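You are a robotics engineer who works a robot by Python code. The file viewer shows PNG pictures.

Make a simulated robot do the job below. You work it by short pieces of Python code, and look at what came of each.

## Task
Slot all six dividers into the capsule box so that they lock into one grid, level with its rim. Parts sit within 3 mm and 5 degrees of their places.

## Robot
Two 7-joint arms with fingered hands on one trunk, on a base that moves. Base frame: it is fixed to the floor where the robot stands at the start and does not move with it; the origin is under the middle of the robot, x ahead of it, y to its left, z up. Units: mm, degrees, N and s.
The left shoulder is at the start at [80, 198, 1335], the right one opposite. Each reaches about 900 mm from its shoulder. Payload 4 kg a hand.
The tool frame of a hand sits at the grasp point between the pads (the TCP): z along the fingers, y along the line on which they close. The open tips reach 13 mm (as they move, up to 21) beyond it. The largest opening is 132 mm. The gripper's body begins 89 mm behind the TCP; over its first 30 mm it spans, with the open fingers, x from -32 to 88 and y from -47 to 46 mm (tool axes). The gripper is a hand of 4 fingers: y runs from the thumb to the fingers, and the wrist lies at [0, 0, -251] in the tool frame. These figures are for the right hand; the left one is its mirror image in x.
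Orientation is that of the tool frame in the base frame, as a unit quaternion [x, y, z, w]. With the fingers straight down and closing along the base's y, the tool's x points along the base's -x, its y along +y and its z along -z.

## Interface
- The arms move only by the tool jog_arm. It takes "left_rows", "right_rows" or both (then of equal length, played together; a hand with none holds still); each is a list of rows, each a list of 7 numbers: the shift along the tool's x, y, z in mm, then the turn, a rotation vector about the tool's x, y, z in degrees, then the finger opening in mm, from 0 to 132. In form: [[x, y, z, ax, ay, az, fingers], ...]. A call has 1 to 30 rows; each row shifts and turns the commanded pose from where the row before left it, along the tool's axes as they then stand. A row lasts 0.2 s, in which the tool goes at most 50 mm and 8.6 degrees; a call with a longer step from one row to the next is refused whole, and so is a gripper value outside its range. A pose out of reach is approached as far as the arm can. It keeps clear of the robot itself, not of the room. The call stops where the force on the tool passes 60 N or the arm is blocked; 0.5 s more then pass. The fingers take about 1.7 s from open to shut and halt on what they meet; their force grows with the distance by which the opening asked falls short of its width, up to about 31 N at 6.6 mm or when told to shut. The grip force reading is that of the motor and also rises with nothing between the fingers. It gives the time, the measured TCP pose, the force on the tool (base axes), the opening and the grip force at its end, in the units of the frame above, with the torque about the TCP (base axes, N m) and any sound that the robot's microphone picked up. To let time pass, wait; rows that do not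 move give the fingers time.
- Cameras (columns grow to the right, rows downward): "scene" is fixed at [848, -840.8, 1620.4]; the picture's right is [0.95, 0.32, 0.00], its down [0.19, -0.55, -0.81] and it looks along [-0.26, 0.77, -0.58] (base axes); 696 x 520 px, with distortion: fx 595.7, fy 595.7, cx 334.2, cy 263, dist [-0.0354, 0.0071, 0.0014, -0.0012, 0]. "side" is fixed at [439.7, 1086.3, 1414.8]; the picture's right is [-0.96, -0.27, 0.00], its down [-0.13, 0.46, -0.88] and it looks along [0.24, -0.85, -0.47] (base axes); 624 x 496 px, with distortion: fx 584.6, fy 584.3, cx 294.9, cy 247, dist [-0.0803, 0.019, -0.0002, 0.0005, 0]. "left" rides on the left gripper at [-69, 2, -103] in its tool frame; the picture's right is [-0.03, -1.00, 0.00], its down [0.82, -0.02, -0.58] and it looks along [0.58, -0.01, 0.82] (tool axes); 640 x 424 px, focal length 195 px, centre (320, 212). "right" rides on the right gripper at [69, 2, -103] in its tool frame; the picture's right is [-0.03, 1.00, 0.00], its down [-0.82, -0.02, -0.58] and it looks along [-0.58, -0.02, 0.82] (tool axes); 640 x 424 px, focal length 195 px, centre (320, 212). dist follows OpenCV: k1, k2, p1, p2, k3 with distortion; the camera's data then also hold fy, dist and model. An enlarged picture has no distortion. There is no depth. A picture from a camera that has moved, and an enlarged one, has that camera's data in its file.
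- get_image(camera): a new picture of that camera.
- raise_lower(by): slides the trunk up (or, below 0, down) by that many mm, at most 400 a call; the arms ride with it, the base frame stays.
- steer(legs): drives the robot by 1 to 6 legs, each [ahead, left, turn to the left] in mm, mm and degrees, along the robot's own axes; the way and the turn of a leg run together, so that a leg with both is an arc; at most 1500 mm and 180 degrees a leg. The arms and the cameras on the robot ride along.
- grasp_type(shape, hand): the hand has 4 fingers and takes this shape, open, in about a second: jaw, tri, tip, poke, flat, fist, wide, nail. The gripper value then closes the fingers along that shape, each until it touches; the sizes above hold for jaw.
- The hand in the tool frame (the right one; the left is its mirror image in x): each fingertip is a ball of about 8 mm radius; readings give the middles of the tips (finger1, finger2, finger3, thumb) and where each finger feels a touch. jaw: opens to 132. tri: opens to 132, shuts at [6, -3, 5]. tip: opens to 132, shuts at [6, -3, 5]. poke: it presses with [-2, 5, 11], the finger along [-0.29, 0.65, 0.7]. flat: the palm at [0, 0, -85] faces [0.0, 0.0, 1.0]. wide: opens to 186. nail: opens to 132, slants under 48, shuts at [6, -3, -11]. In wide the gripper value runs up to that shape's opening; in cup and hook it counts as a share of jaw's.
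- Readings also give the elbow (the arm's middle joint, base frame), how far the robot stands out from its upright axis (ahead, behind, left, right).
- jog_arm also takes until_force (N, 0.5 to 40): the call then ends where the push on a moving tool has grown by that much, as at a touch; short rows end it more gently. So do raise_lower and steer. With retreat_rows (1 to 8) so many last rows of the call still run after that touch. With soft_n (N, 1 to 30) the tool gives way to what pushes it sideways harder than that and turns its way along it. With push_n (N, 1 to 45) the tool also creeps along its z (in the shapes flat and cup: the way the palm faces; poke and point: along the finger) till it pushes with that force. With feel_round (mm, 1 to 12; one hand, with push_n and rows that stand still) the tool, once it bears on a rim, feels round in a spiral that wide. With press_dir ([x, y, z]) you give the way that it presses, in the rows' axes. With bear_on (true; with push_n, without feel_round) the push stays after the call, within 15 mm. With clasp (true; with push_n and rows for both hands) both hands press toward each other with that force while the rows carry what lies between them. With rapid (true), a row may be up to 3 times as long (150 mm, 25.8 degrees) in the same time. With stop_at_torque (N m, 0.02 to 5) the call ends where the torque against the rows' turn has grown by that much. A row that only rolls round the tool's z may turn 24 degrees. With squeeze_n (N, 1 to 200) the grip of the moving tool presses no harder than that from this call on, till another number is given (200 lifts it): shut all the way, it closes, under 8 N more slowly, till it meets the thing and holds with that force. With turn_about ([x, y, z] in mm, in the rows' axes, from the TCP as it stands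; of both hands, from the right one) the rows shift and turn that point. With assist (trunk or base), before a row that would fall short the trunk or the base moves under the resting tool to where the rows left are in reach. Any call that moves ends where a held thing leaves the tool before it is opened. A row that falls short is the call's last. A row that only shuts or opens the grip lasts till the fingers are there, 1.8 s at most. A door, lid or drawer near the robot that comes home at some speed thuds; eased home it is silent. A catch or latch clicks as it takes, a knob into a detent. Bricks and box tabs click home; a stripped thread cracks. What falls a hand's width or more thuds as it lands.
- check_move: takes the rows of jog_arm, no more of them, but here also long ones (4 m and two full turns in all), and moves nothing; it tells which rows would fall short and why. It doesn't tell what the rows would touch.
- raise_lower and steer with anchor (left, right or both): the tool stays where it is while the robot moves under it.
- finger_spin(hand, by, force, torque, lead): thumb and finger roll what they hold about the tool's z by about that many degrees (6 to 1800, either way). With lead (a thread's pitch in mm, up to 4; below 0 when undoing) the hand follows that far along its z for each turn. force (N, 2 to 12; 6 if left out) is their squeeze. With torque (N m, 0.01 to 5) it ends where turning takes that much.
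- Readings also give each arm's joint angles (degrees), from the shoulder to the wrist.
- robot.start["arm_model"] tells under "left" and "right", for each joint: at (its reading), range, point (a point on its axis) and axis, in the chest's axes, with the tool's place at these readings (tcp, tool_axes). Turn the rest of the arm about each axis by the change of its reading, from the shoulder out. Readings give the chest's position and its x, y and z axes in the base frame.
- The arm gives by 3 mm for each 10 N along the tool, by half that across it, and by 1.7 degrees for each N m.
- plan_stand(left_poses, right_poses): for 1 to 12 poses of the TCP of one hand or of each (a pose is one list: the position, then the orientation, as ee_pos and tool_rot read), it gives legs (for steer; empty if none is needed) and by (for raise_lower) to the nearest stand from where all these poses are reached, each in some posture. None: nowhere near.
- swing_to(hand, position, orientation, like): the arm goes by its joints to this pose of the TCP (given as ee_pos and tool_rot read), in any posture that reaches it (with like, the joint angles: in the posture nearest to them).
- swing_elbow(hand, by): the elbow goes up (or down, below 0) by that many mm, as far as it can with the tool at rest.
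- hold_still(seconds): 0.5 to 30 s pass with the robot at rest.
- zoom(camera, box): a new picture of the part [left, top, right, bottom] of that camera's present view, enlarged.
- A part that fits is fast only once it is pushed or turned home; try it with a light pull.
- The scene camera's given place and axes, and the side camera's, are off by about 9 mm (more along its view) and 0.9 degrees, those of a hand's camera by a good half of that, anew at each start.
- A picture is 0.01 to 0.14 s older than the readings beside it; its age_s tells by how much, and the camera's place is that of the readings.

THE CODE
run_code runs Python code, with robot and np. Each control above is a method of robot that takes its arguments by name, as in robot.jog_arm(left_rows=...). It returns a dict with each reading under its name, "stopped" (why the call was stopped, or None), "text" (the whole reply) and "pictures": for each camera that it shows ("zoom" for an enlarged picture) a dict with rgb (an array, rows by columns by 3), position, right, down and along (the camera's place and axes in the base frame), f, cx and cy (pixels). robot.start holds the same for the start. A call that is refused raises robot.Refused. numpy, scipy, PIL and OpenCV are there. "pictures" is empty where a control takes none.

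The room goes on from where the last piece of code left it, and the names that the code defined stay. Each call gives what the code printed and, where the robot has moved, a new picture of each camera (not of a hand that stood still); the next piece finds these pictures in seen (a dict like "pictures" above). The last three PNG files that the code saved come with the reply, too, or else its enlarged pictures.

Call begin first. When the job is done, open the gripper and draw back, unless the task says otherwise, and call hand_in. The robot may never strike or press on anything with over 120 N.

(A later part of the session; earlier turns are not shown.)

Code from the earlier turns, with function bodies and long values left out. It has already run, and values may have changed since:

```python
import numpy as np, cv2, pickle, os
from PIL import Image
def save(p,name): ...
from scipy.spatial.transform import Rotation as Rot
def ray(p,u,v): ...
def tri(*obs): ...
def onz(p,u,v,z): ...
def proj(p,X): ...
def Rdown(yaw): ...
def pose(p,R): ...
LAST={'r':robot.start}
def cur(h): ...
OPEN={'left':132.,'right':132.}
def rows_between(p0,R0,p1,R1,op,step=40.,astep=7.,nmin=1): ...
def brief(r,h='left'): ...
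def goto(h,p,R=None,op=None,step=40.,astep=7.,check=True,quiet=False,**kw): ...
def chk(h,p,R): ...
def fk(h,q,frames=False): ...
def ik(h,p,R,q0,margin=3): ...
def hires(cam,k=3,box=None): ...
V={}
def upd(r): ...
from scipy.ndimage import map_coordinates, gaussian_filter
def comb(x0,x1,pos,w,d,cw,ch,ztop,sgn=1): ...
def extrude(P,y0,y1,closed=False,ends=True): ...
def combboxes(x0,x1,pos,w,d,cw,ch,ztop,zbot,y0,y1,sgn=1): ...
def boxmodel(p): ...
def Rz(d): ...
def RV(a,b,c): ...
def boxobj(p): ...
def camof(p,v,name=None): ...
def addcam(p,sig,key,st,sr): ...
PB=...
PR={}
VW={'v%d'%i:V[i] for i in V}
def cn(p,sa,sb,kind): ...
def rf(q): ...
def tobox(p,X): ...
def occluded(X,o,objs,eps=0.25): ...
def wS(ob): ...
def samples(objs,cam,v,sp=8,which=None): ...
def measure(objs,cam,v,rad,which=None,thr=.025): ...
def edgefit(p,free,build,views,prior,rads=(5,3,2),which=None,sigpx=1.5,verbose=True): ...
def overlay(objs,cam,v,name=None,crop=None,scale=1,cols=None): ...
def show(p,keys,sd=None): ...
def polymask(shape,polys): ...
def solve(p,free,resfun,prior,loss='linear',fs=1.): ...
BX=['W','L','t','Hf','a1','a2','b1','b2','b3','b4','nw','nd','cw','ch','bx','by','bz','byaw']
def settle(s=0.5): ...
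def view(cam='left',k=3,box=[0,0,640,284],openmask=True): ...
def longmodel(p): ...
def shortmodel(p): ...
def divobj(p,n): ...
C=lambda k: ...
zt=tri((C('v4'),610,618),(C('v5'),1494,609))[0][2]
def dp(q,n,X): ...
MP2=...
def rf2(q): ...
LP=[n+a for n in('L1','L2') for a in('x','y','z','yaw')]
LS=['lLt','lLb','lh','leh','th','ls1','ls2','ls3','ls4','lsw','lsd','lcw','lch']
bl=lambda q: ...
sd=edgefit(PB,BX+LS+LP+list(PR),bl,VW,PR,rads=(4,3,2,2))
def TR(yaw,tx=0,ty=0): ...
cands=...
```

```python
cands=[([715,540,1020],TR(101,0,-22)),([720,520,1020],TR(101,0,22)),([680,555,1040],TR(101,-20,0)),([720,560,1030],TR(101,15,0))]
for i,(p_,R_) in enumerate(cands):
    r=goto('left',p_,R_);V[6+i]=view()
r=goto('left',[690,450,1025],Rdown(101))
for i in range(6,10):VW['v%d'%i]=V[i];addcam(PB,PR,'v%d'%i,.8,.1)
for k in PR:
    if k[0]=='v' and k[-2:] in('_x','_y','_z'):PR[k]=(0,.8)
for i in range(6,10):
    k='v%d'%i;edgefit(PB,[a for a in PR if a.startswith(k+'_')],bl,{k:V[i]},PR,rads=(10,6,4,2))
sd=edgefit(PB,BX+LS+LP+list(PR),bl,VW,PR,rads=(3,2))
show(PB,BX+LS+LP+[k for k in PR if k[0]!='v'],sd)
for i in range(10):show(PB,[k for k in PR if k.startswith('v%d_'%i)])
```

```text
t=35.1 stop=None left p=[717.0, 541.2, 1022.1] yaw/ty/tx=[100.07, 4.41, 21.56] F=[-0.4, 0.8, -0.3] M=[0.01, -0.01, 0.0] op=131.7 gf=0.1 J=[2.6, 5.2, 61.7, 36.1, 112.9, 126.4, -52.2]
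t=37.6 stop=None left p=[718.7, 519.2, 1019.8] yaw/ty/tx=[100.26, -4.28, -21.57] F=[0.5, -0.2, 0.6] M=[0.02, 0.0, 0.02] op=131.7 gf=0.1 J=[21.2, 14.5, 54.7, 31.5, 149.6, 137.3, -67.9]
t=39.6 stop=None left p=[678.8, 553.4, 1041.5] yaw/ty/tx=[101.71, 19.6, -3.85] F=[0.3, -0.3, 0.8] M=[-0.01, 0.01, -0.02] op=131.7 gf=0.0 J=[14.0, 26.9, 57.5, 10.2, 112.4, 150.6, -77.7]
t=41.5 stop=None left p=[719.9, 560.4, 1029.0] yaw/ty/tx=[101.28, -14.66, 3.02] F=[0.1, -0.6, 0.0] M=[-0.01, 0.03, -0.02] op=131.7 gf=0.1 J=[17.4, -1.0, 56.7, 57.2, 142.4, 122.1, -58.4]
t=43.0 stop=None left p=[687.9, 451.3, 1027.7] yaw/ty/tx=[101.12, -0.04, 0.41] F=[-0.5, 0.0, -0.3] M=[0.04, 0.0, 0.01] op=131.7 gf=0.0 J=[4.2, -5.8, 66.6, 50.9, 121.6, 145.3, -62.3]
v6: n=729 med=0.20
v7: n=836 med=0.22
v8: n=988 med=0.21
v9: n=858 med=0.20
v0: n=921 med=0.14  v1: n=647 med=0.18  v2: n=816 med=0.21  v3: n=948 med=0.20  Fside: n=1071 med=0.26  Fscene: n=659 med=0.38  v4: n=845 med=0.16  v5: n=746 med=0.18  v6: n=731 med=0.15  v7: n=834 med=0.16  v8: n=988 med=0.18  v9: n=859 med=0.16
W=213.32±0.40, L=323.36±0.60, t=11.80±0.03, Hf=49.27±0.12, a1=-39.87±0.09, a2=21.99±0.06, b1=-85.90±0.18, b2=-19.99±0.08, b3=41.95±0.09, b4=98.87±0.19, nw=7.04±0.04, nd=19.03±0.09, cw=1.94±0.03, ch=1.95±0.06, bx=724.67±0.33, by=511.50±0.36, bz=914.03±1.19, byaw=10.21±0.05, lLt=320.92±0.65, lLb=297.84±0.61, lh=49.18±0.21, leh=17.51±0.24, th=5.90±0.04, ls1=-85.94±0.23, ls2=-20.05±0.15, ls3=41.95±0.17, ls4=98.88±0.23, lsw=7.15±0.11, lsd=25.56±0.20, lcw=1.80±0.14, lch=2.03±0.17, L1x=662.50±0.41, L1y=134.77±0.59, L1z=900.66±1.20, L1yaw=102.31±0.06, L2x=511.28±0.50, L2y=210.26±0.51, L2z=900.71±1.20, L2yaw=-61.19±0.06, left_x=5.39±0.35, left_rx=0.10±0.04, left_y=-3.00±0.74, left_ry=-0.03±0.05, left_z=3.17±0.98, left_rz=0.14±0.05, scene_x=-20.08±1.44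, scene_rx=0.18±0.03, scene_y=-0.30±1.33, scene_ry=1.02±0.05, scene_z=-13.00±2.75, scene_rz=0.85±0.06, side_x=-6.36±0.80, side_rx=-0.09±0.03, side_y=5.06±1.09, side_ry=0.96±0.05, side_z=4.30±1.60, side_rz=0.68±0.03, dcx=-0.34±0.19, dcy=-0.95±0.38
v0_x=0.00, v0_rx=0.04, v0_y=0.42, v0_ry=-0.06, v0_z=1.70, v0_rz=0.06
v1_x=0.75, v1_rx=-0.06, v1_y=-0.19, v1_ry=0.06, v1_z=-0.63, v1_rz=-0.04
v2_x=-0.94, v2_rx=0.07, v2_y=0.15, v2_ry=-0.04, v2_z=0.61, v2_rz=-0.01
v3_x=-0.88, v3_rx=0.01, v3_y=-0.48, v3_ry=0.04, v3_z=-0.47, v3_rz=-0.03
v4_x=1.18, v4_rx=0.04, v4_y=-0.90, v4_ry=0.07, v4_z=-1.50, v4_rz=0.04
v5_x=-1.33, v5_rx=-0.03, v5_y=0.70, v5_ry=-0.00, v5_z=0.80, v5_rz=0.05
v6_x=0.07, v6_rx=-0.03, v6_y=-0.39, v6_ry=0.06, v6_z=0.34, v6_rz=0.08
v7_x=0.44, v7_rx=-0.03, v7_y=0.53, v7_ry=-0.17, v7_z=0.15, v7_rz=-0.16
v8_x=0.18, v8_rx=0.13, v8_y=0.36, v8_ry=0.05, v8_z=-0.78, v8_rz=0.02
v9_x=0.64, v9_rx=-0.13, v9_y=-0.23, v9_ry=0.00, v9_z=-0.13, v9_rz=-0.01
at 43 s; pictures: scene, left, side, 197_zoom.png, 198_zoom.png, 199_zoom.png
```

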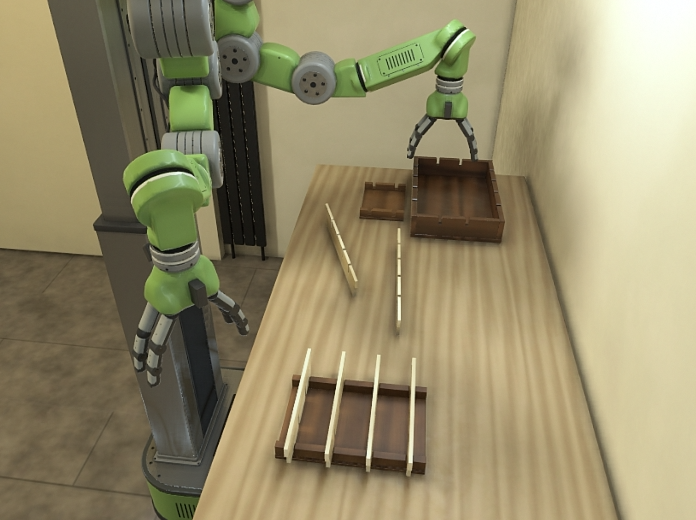

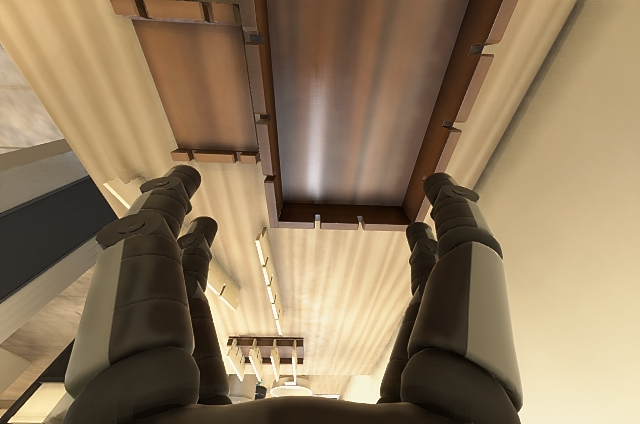

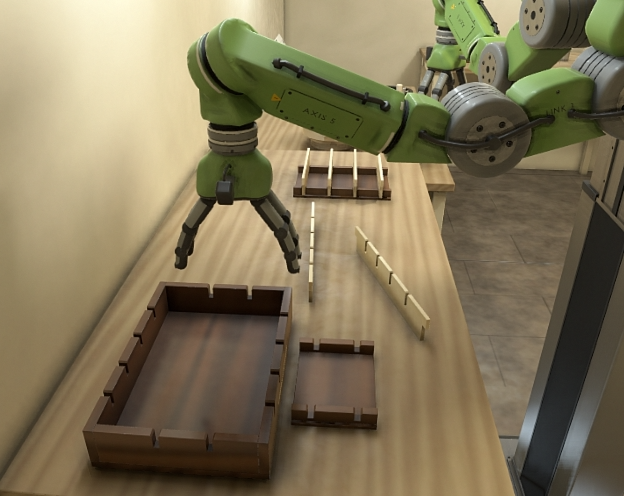

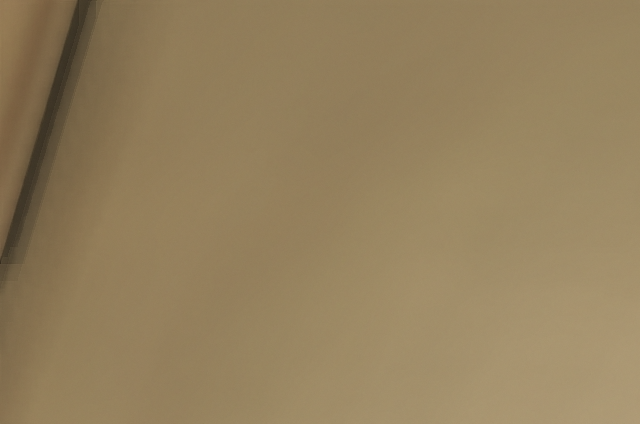

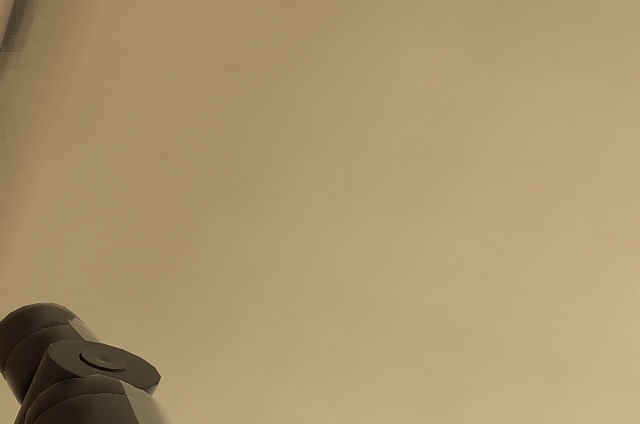

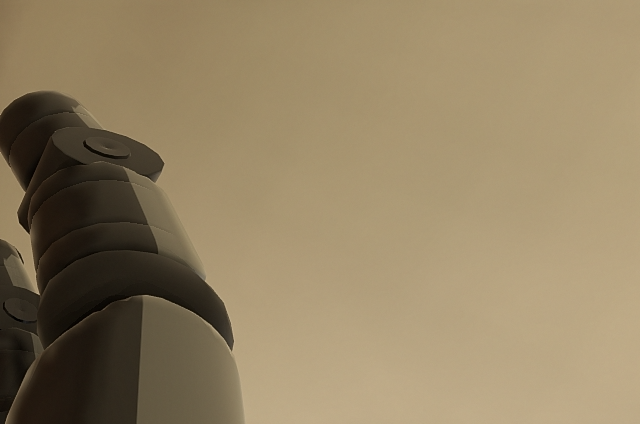

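```python
def orth(R):U,_,Vt=np.linalg.svd(R);return U@Vt
ts=[];rs=[]
for i in range(4,10):
    v=V[i];Rc=orth(np.stack([v['right'],v['down'],v['along']],1))
    ts.append(v['R'].inv().apply(v['position']-v['tcp']));rs.append((v['R'].inv()*Rot.from_matrix(Rc)).as_quat())
print(np.array(ts).T)
MT0=np.mean(ts,0);MR0=Rot.from_quat(rs).mean().as_matrix()
MT=MT0+MR0@np.array([PB['left_'+a] for a in'xyz']);MR=MR0@RV(*[PB['left_r'+a] for a in'xyz'])
print(MT0,MT)
def tool_of(cam):
    Rc=np.stack([cam['right'],cam['down'],cam['along']],1);Rt=Rc@MR.T
    return cam['position']-Rt@MT,Rot.from_matrix(Rt)
def eul(R):
    e=(R*Rdown(0).inv()).as_matrix();yaw=np.degrees(np.arctan2(e[1,0],e[0,0]))%360
    return np.r_[yaw,(Rdown(yaw).inv()*R).as_rotvec(degrees=True)[:2]]
def relmove(p0,R0,p1,R1,op=None,step=20.,astep=5.,h='left',quiet=False,**kw):
    if op is not None:OPEN[h]=op
    rows=rows_between(np.array(p0,float),R0,p1,R1,OPEN[h],step,astep)
    assert len(rows)<=30
    r=upd(robot.jog_arm(**{h+'_rows':rows},**kw))
    if not quiet or r['stopped']:brief(r,h)
    return r
def grip(op,h='left',n=1,**kw):
    OPEN[h]=op;r=upd(robot.jog_arm(**{h+'_rows':[[0,0,0,0,0,0,op]]*n},**kw));brief(r,h);print(r[h+'_fingertips']);return r
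def locate(v,build,which=None,rads=(10,6,3,2),st=1.,sr=.15,p=None):
    q=dict(p or PB);pr={};addcam(q,pr,'n',st,sr)
    edgefit(q,list(pr),build,{'n':v},pr,rads=rads,which=which)
    show(q,list(pr));return camof(q,v,'n')
g=dp(PB,'L1',(11,0,0));print(g)
r=goto('left',[g[0],g[1],1010],Rdown(PB['L1yaw']),op=36)
r=goto('left',[g[0],g[1],945],Rdown(PB['L1yaw']),step=20)
print(r['left_fingertips'])
v=view(box=[107,0,533,424],openmask=False);save(v,'a.png')
```

```text
[[ -69.64  -68.52  -69.47  -68.18  -68.79  -69.41]
 [   2.33    2.28    2.46    3.43    2.25    1.4 ]
 [-103.63 -103.53 -105.71 -103.8  -102.64 -103.41]]
[ -69.      2.36 -103.79] [-69.76  -3.01 -99.47]
[660.15 145.52 900.66]
t=45.6 stop=None left p=[660.2, 141.8, 1008.8] yaw/ty/tx=[102.09, 0.13, -0.34] F=[0.6, 0.4, -0.4] M=[0.01, -0.03, 0.07] op=34.7 gf=0.1 J=[-36.2, -2.1, 53.9, 61.2, 119.9, 148.5, -23.1]
t=46.9 stop=None left p=[660.1, 148.7, 943.9] yaw/ty/tx=[102.18, -0.09, -0.07] F=[0.0, 0.6, 0.4] M=[-0.01, -0.02, -0.01] op=34.7 gf=0.0 J=[-35.8, 0.5, 40.2, 66.2, 129.0, 136.0, -14.2]
[[-18.3, 25.7, 5.3], [17.6, 26.0, 5.3], [17.3, -25.8, 4.8], [-18.3, -25.7, 4.9]]
at 47 s; pictures: scene, left, side, a.png
```

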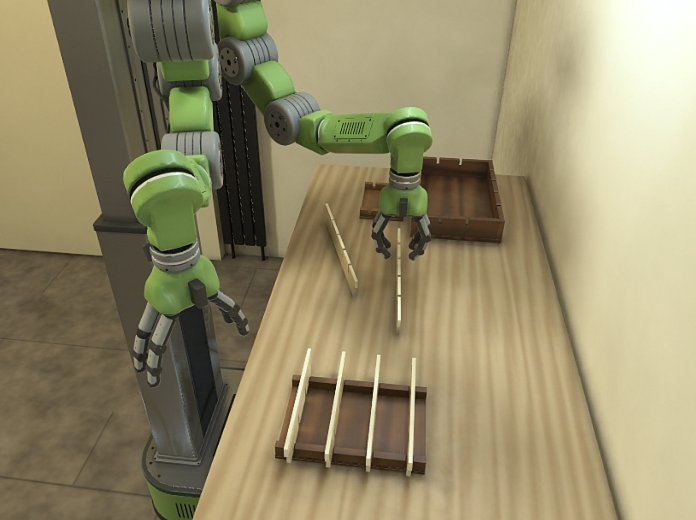

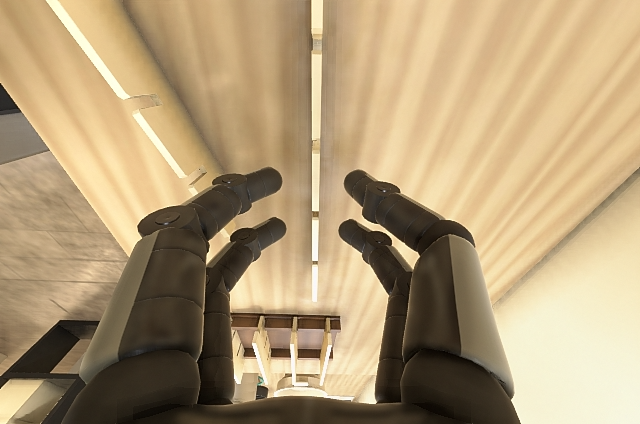

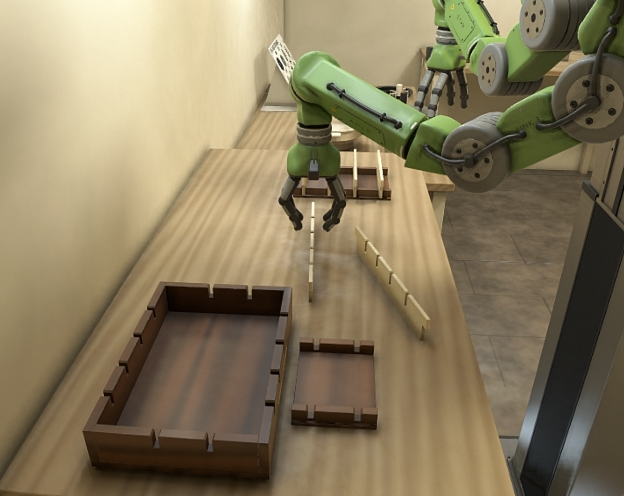

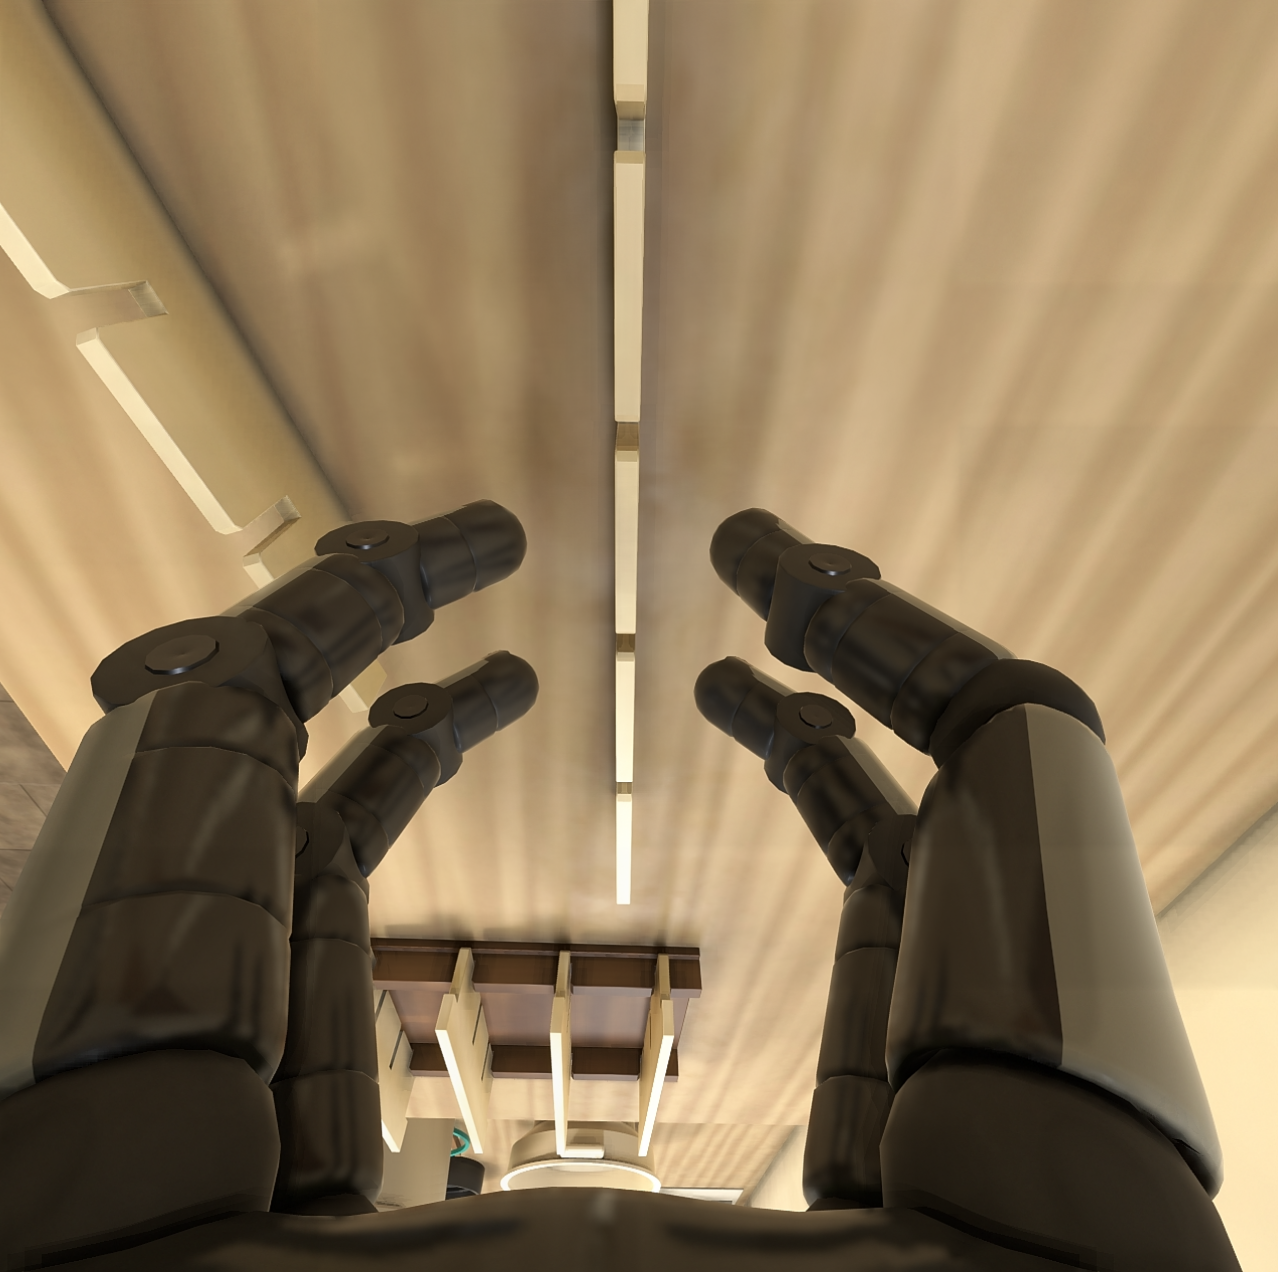

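```python
def toolcam(v):
    return dict(position=MT,right=MR[:,0],down=MR[:,1],along=MR[:,2],f=v['f'],cx=v['cx']+PB['dcx'],cy=v['cy']+PB['dcy'])
def fingermask(v,thr=95,grow=7):
    im=v['rgb'].astype(int);mx=im.max(2);mn=im.min(2)
    m=((mx<thr)&((mx-mn)<0.42*mx+4))
    m=cv2.morphologyEx(m.astype(np.uint8),cv2.MORPH_OPEN,np.ones((9,9),np.uint8))
    return cv2.dilate(m,np.ones((2*grow+1,2*grow+1),np.uint8))>0
tips=np.array(LAST['r']['left_fingertips']);print(tips)
tc=toolcam(v);print(proj(tc,tips),v['f']*8/((tips-MT)@MR[:,2]))
v['mask']=fingermask(v)
cam=locate(v,bl);p0,R0=tool_of(cam);print(p0,eul(R0),'reading',v['tcp'],eul(v['R']))
o=divobj(PB,'L1');print('tool in divider frame',(p0-o['t'])@o['R'])
im=overlay(bl(PB),cam,v)
for u,rad in zip(proj(tc,tips),v['f']*8/((tips-MT)@MR[:,2])):cv2.circle(im,tuple(np.round(u).astype(int).tolist()),int(rad),(0,255,255),1)
Image.fromarray(im[400:930,400:850]).resize((900,1060)).save('a.png')
```

```text
[[-18.3  25.7   5.3]
 [ 17.6  26.    5.3]
 [ 17.3 -25.8   4.8]
 [-18.3 -25.7   4.9]]
[[485.41 539.37]
 [503.85 680.82]
 [727.66 685.04]
 [747.13 545.67]] [40.81 34.59 34.54 40.66]
n: n=187 med=0.14
n_x=1.66, n_rx=0.06, n_y=-0.37, n_ry=0.08, n_z=-2.30, n_rz=0.01
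[663.57 150.56 943.42] [102.14   0.16   0.11] reading [661.5 147.3 942.9] [102.18   0.16   0.02]
tool in divider frame [15.2  -4.42 42.76]
at 47 s; pictures: a.png
```

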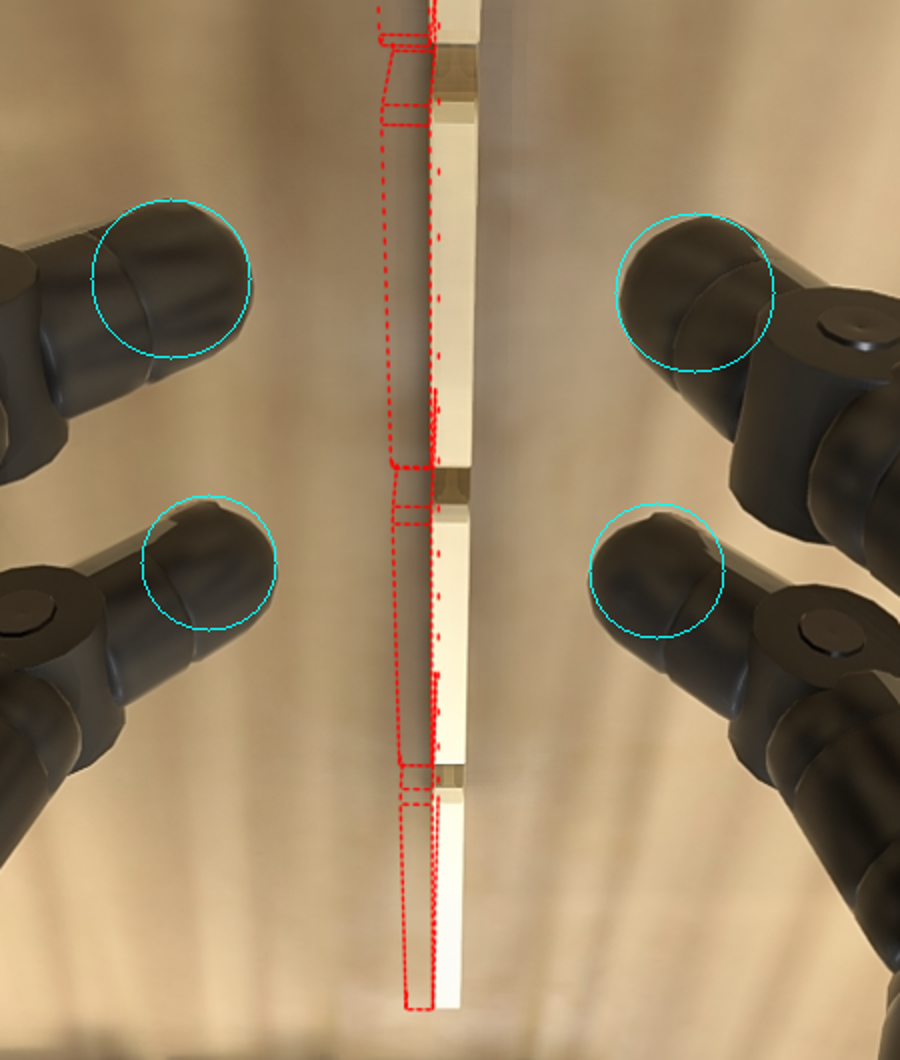

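```python
def gradimg(v):
    if 'gx' not in v:
        lg=[gaussian_filter(np.log(v['rgb'][...,c].astype(np.float32)+25),1.3) for c in range(3)]
        gx=[np.gradient(c,axis=1) for c in lg];gy=[np.gradient(c,axis=0) for c in lg]
        v['gx']=(sum(a*a for a in gx),sum(a*b for a,b in zip(gx,gy)),sum(b*b for b in gy))
    return v['gx']
def escore(v,uv,nn):
    H,W=v['rgb'].shape[:2];xx,xy,yy=gradimg(v)
    i=np.clip(np.round(uv[...,1]).astype(int),0,H-1);j=np.clip(np.round(uv[...,0]).astype(int),0,W-1)
    g=np.sqrt(np.maximum(xx[i,j]*nn[:,0]**2+2*xy[i,j]*nn[:,0]*nn[:,1]+yy[i,j]*nn[:,1]**2,0))
    return np.minimum(g,.06).mean(-1)
def coarse(v,objs,cam,which=None,rng=(6,6,4),stp=.6,axes=None):
    """best world shift of the objects"""
    A,uv=samples(objs,cam,v,sp=10,which=which);nn=np.stack([-A[:,7],A[:,6]],1)
    G=np.stack(np.meshgrid(*[np.arange(-r,r+1e-6,stp) for r in rng],indexing='ij'),-1).reshape(-1,3)
    if axes is not None:G=G@axes.T
    sc=np.concatenate([escore(v,proj(cam,(A[None,:,3:6]+g[:,None]).reshape(-1,3)).reshape(len(g),-1,2),nn) for g in np.array_split(G,max(1,len(G)//500))])
    return G[sc.argmax()],sc.max()
def locate(v,build,which=None,rads=(4,3,2),st=3.,sr=.15,p=None,rng=(6,6,4)):
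    q=dict(p or PB);pr={};addcam(q,pr,'n',st,sr)
    cam=camof(q,v,'n');d,s=coarse(v,build(q),cam,which,rng)
    for a,ax in zip('xyz',('right','down','along')):q['n_'+a]=float(-d@cam[ax])
    edgefit(q,list(pr),build,{'n':v},pr,rads=rads,which=which)
    print('coarse',d,round(s,3),end=' ');show(q,list(pr));return camof(q,v,'n')
cam=locate(v,bl);p0,R0=tool_of(cam);print(p0,eul(R0),'reading',v['tcp'],eul(v['R']))
o=divobj(PB,'L1');print('tool in divider frame',(p0-o['t'])@o['R'])
im=overlay(bl(PB),cam,v);im[v['mask']]//=2
Image.fromarray(im[0:930,0:850]).save('a.png')
print(LAST['r']['text'])
```

```text
n: n=435 med=0.17
coarse [ 4.2 -0.  -1.6] 0.053 n_x=-3.81, n_rx=-0.01, n_y=-0.31, n_ry=-0.08, n_z=-1.79, n_rz=-0.10
[658.02 148.76 943.12] [102.14  -0.04   0.19] reading [661.5 147.3 942.9] [102.18   0.16   0.02]
tool in divider frame [14.62  1.39 42.46]
t: 47.4
left_ee_pos: [661.5, 147.3, 942.9]
left_tool_rot: [0.778, -0.628, 0.001, -0.001]
left_wrist_force: [0.0, 0.8, 0.3]
left_mean force: [-0.35, -0.08, 0.29]
left_moment: [0.02, 0.0, -0.01]
left_opening: 34.7
left_gripper_force: 0.0
left_shape: jaw
left_fingertips: [[-18.3, 25.7, 5.3], [17.6, 26.0, 5.3], [17.3, -25.8, 4.8], [-18.3, -25.7, 4.9]]
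left_joint angles: [-35.8, 0.5, 40.1, 66.3, 129.2, 135.8, -14.0]
left_elbow: [382.6, 277.4, 1142.2]
right_ee_pos: [463.3, -327.9, 1041.5]
right_tool_rot: [0.251, 0.968, 0.001, -0.001]
right_wrist_force: [0.4, -0.1, -0.1]
right_mean force: [0.06, 0.08, -0.3]
right_moment: [-0.02, -0.03, 0.0]
right_opening: 131.7
right_gripper_force: 0.0
right_shape: jaw
right_fingertips: [[17.7, 73.7, 4.4], [-18.0, 74.1, 5.6], [-18.0, -74.0, 5.4], [18.4, -74.1, 5.1]]
right_joint angles: [76.2, -46.9, 86.0, 77.3, 111.3, 158.0, -14.6]
right_elbow: [339.4, -64.7, 1191.6]
trunk travel left (down, up): [-820.0, 20.0]
robot x, y, heading: [219.0, 123.9, 11.3]
stands out: [503.0, 275.0, 291.0, 571.0]
chest position: [220.5, 123.4, 1413.7]
chest axes: [[0.9813, 0.1924, -0.0012], [-0.1924, 0.9813, 0.0011], [0.0013, -0.0008, 1.0]]
at 47 s; pictures: a.png
```

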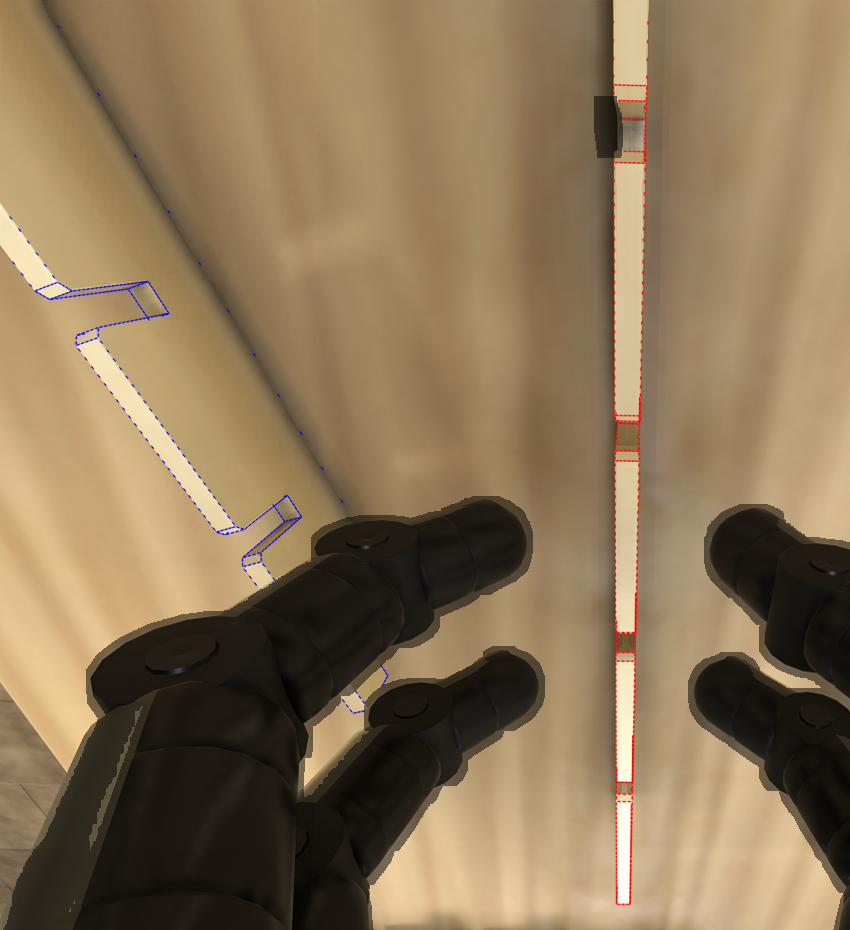

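```python
def hview(box=[107,0,533,284]):
    v=view(box=box,openmask=False);v['mask']=fingermask(v);return v
def dots():Image.fromarray(np.zeros((8,8,3),np.uint8)).save('a.png')
Rg=Rdown(PB['L1yaw'])
r=relmove(p0,R0,dp(PB,'L1',(11,0,-9)),Rg,step=10) if False else relmove(p0,R0,dp(PB,'L1',(11,0,16)),Rg,step=10)
v=hview();cam=locate(v,bl);p0,R0=tool_of(cam);print(p0,eul(R0),'reading',v['tcp'],eul(v['R']))
print('tool in divider frame',(p0-o['t'])@o['R'])
if abs(((p0-o['t'])@o['R'])[1])<3:
    r=relmove(p0,R0,dp(PB,'L1',(11,0,-9)),Rg,step=8)
    v=hview();cam=locate(v,bl);p0,R0=tool_of(cam);print(p0,eul(R0),'reading',v['tcp'],eul(v['R']))
    print('tool in divider frame',(p0-o['t'])@o['R'])
im=overlay(bl(PB),cam,v,'a.png',crop=(300,0,950,852))
```

```text
t=48.3 stop=None left p=[663.5, 144.4, 920.8] yaw/ty/tx=[102.75, 0.0, -0.0] F=[-0.3, -0.1, 0.5] M=[0.03, 0.0, 0.0] op=34.7 gf=0.1 J=[-36.1, 2.9, 35.1, 66.5, 131.8, 131.9, -10.6]
n: n=413 med=0.25
coarse [ 3.6 -1.2 -0.4] 0.054 n_x=-3.03, n_rx=-0.01, n_y=-1.32, n_ry=0.02, n_z=-1.54, n_rz=0.03
[660.7  145.64 919.9 ] [102.66  -0.1    0.17] reading [663.8 144.5 921. ] [102.75  -0.02   0.16]
tool in divider frame [11.   -0.56 19.24]
t=50.0 stop=None left p=[663.3, 144.5, 890.7] yaw/ty/tx=[102.18, -0.29, 0.36] F=[0.1, 0.1, -0.2] M=[0.02, -0.03, 0.03] op=34.7 gf=0.1 J=[-36.3, 4.0, 30.6, 66.0, 135.8, 125.2, -6.6]
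n: n=285 med=0.27
coarse [ 3.  -0.6 -1. ] 0.051 n_x=-2.94, n_rx=-0.02, n_y=-0.47, n_ry=-0.01, n_z=-1.29, n_rz=-0.09
[658.95 146.1  890.89] [102.17   0.1   -0.17] reading [663.3 144.7 890.7] [102.18   0.36  -0.29]
tool in divider frame [11.82  1.05 -9.77]
at 51 s; pictures: scene, left, side, a.png
```

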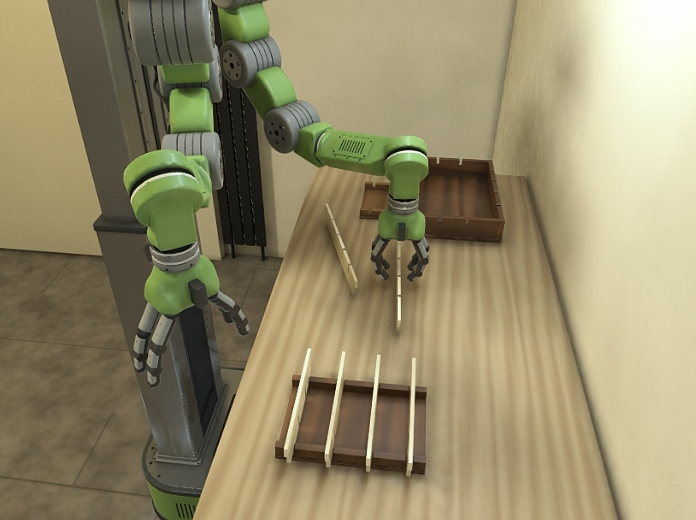

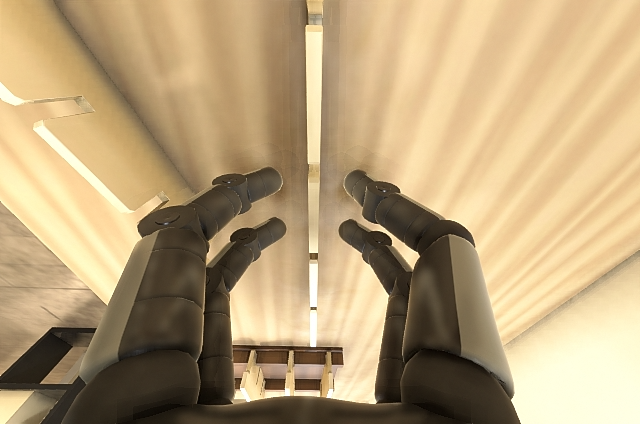

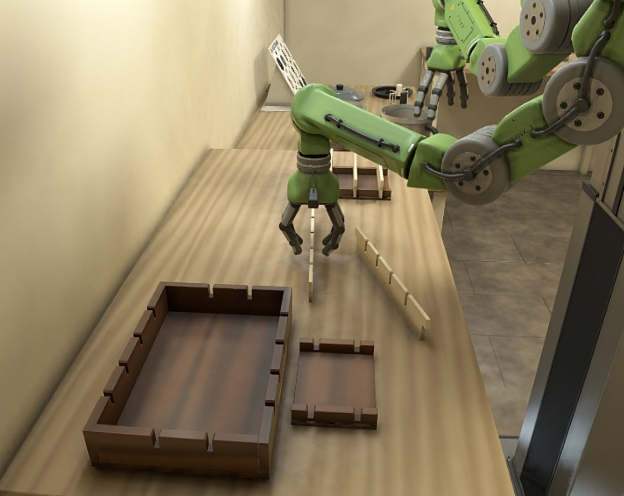

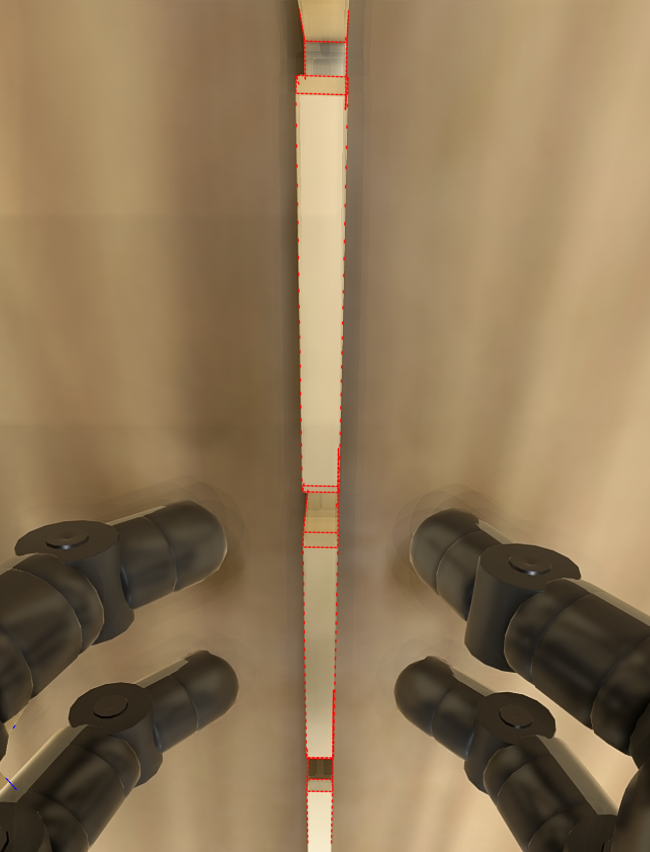

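```python
r=relmove(p0,R0,p0+o['R']@np.array([0,-0.8,0]),R0)
r=grip(14)
r=upd(robot.jog_arm(left_rows=[[0,0,0,0,0,0,w] for w in (11,8,5,2,0,0,0)],squeeze_n=20));OPEN['left']=0
print('\n'.join(l for l in r['text'].split('\n') if not l.startswith('right')))
v=hview();cam=locate(v,bl);p0,R0=tool_of(cam);print(p0,eul(R0),'reading',v['tcp'],eul(v['R']))
print('tool in divider frame',(p0-o['t'])@o['R'])
im=overlay(bl(PB),cam,v,'a.png',crop=(300,0,950,852))
```

```text
t=51.0 stop=None left p=[663.6, 146.2, 891.6] yaw/ty/tx=[102.18, -0.29, 0.36] F=[0.0, -0.8, -0.4] M=[0.0, -0.03, -0.02] op=34.7 gf=0.1 J=[-36.0, 4.1, 30.6, 65.9, 135.8, 125.1, -6.9]
t=52.3 stop=None left p=[663.6, 145.9, 891.9] yaw/ty/tx=[102.18, -0.29, 0.36] F=[0.0, 0.0, -1.0] M=[0.02, -0.03, 0.02] op=12.7 gf=0.1 J=[-36.0, 4.1, 30.6, 65.9, 135.7, 125.2, -6.9]
[[-18.2, 15.6, 4.6], [18.1, 15.6, 5.9], [18.6, -16.0, 6.3], [-18.2, -14.4, 6.0]]
t: 54.1
left_ee_pos: [663.6, 145.9, 891.6]
left_tool_rot: [0.778, -0.628, 0.0, -0.004]
left_wrist_force: [0.4, 0.6, 0.7]
left_mean force: [-0.06, 0.11, 0.07]
left_moment: [-0.01, 0.01, -0.01]
left_opening: 9.9
left_gripper_force: 20.3
left_shape: jaw
left_fingertips: [[-17.8, 7.2, 3.1], [18.1, 7.8, 3.0], [17.7, -7.8, 2.3], [-18.0, -8.8, 2.7]]
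left_touch: [[-18.8, 2.0, 3.0], [19.2, 3.2, 3.5], [17.9, -2.7, 3.0], [-18.3, -4.2, 2.2]]
left_joint angles: [-36.0, 4.1, 30.6, 65.9, 135.7, 125.1, -6.9]
left_elbow: [384.2, 276.2, 1121.4]
left joints allow a turn about the tool's z of: [170.0, -180.0]
trunk travel left (down, up): [-815.0, 25.0]
robot x, y, heading: [219.0, 123.9, 11.3]
stands out: [496.0, 275.0, 291.0, 571.0]
chest position: [221.5, 124.5, 1407.2]
chest axes: [[0.9813, 0.1924, -0.0013], [-0.1924, 0.9813, 0.0011], [0.0015, -0.0009, 1.0]]
n: n=147 med=0.41
coarse [6.  1.8 1.4] 0.03 n_x=-6.38, n_rx=0.03, n_y=-0.77, n_ry=-0.04, n_z=1.52, n_rz=-0.04
[657.62 144.38 888.55] [102.15   0.23  -0.21] reading [663.5 146.  891.7] [102.18   0.36  -0.29]
tool in divider frame [ 10.43   2.72 -12.11]
at 55 s; pictures: scene, left, side, a.png
```

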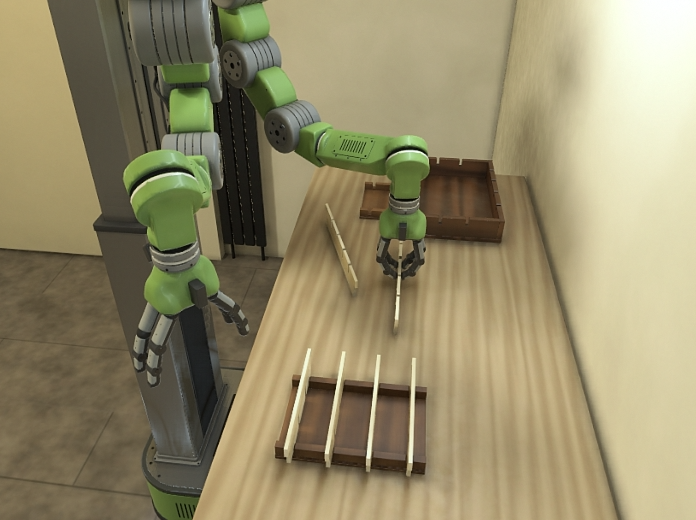

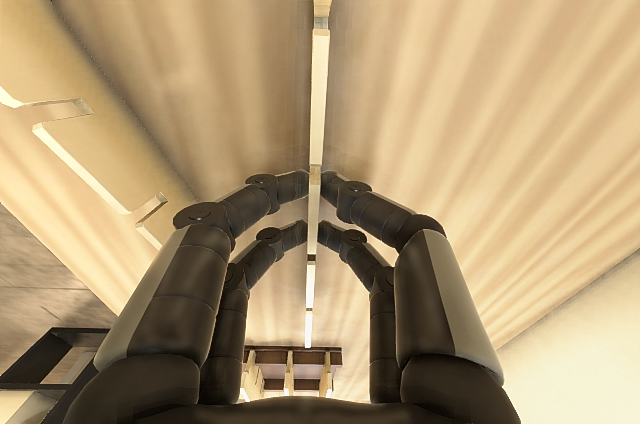

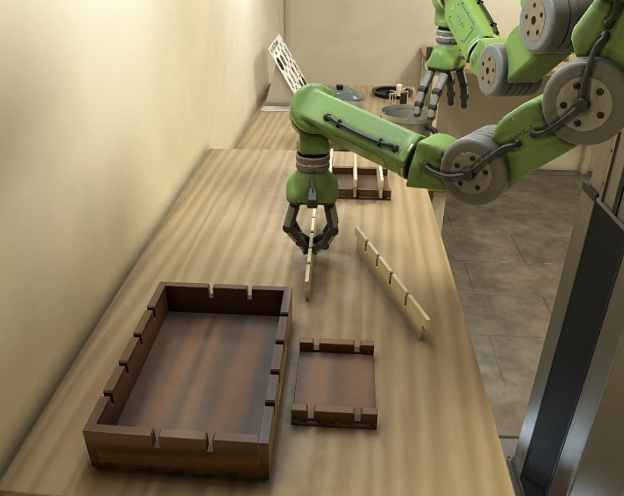

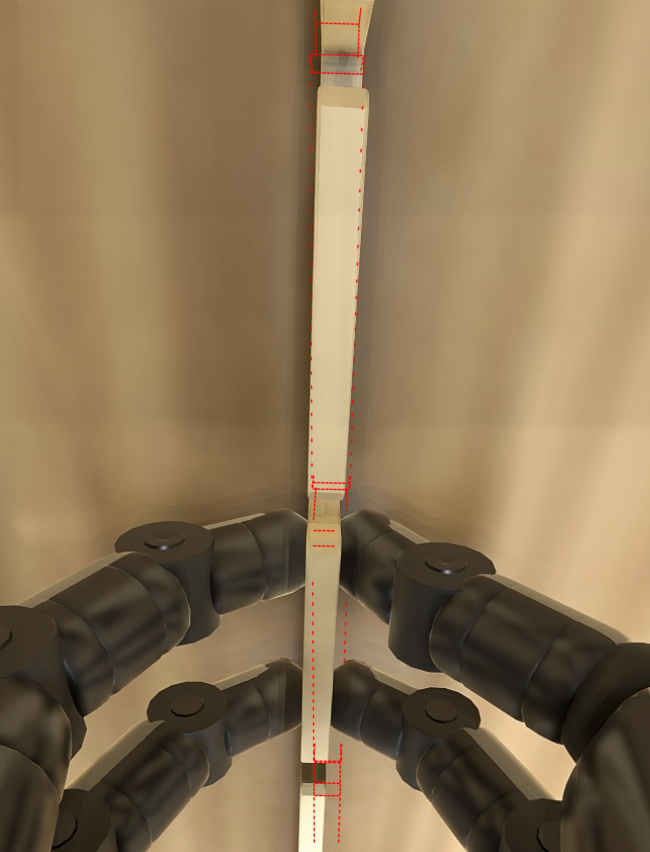

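```python
p,R=cur('left')
r=relmove(p,R,p+[0,0,12],R,step=4)
r=relmove(p,R,p+[0,0,100],R,step=20)
r=settle();print(r['left_fingertips'],r.get('left_touch'),r['left_mean force'])
def setpose(q,n,Rm,t):
    yaw=np.degrees(np.arctan2(Rm[1,0],Rm[0,0]));rv=Rot.from_matrix(Rz(-yaw)@Rm).as_rotvec(degrees=True)
    q.update({n+'yaw':yaw+rv[2],n+'roll':rv[0],n+'pitch':rv[1],n+'x':t[0],n+'y':t[1],n+'z':t[2]})
def PK(n):return [n+a for a in('x','y','z','yaw','roll','pitch')]
def inhand(v,n,HR,Ht,search=True):
    """pose of divider n in the tool frame from the hand picture alone"""
    q=dict(PB);cam=camof(q,v,'none');p0,R0=tool_of(cam);Rm=R0.as_matrix()
    setpose(q,n,Rm@HR,p0+Rm@Ht)
    if search:
        best=(-1,);y0=q[n+'yaw'];pt=q[n+'pitch']
        for dy in np.arange(-3,3.1,.5):
            for dpt in(-1.5,0,1.5):
                q[n+'yaw']=y0+dy;q[n+'pitch']=pt+dpt;ob=divobj(q,n)
                d,s=coarse(v,[ob],cam,rng=(2,2,3),stp=.5,axes=ob['R'])
                if s>best[0]:best=(s,dy,dpt,d)
        s,dy,dpt,d=best;q[n+'yaw']=y0+dy;q[n+'pitch']=pt+dpt
        for a,x in zip('xyz',d):q[n+a]+=x
    pr={n+'roll':(q[n+'roll'],2.)}
    sd=edgefit(q,PK(n),lambda q:[divobj(q,n)],{'none':v},pr,rads=(5,3,2,2))
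    ob=divobj(q,n);HR2=Rm.T@ob['R'];Ht2=Rm.T@(ob['t']-p0)
    print('in hand t',Ht2,'rot change',Rot.from_matrix(HR.T@HR2).as_rotvec(degrees=True),'sd',np.array(list(sd.values())))
    return HR2,Ht2,q,cam
HN=np.diag([-1.,1,-1])
v=hview([107,0,533,424])
HR,Ht,q,cam=inhand(v,'L1',HN,np.array([11,0,-9.5]))
overlay([divobj(q,'L1')],cam,v,'a.png',crop=(400,0,850,1100));
```

```text
t=55.7 stop=None left p=[664.7, 144.8, 904.1] yaw/ty/tx=[102.18, -0.29, 0.36] F=[-0.8, -0.4, -0.3] M=[0.02, 0.0, -0.02] op=9.9 gf=19.7 J=[-36.2, 3.6, 32.5, 66.3, 133.9, 128.0, -8.5]
t=57.0 stop=None left p=[662.2, 145.1, 1002.3] yaw/ty/tx=[102.18, -0.29, 0.36] F=[0.3, 0.4, -0.3] M=[0.0, 0.01, 0.04] op=9.9 gf=20.0 J=[-36.2, -1.1, 52.2, 63.1, 116.8, 151.2, -25.7]
[[-17.8, 7.2, 3.1], [18.1, 7.8, 3.0], [17.7, -7.8, 2.3], [-18.0, -8.8, 2.7]] [[-18.2, 1.9, 3.8], [19.0, 2.7, 3.4], [17.4, -2.6, 2.7], [-19.4, -4.1, 2.8]] [-0.34, 0.05, -0.8]
none: n=243 med=0.31
in hand t [ 12.81  -0.41 -10.12] rot change [ 0.87  0.26 -1.81] sd [0.03 0.05 0.12 0.02 0.21 0.1 ]
at 58 s; pictures: scene, left, side, a.png
```

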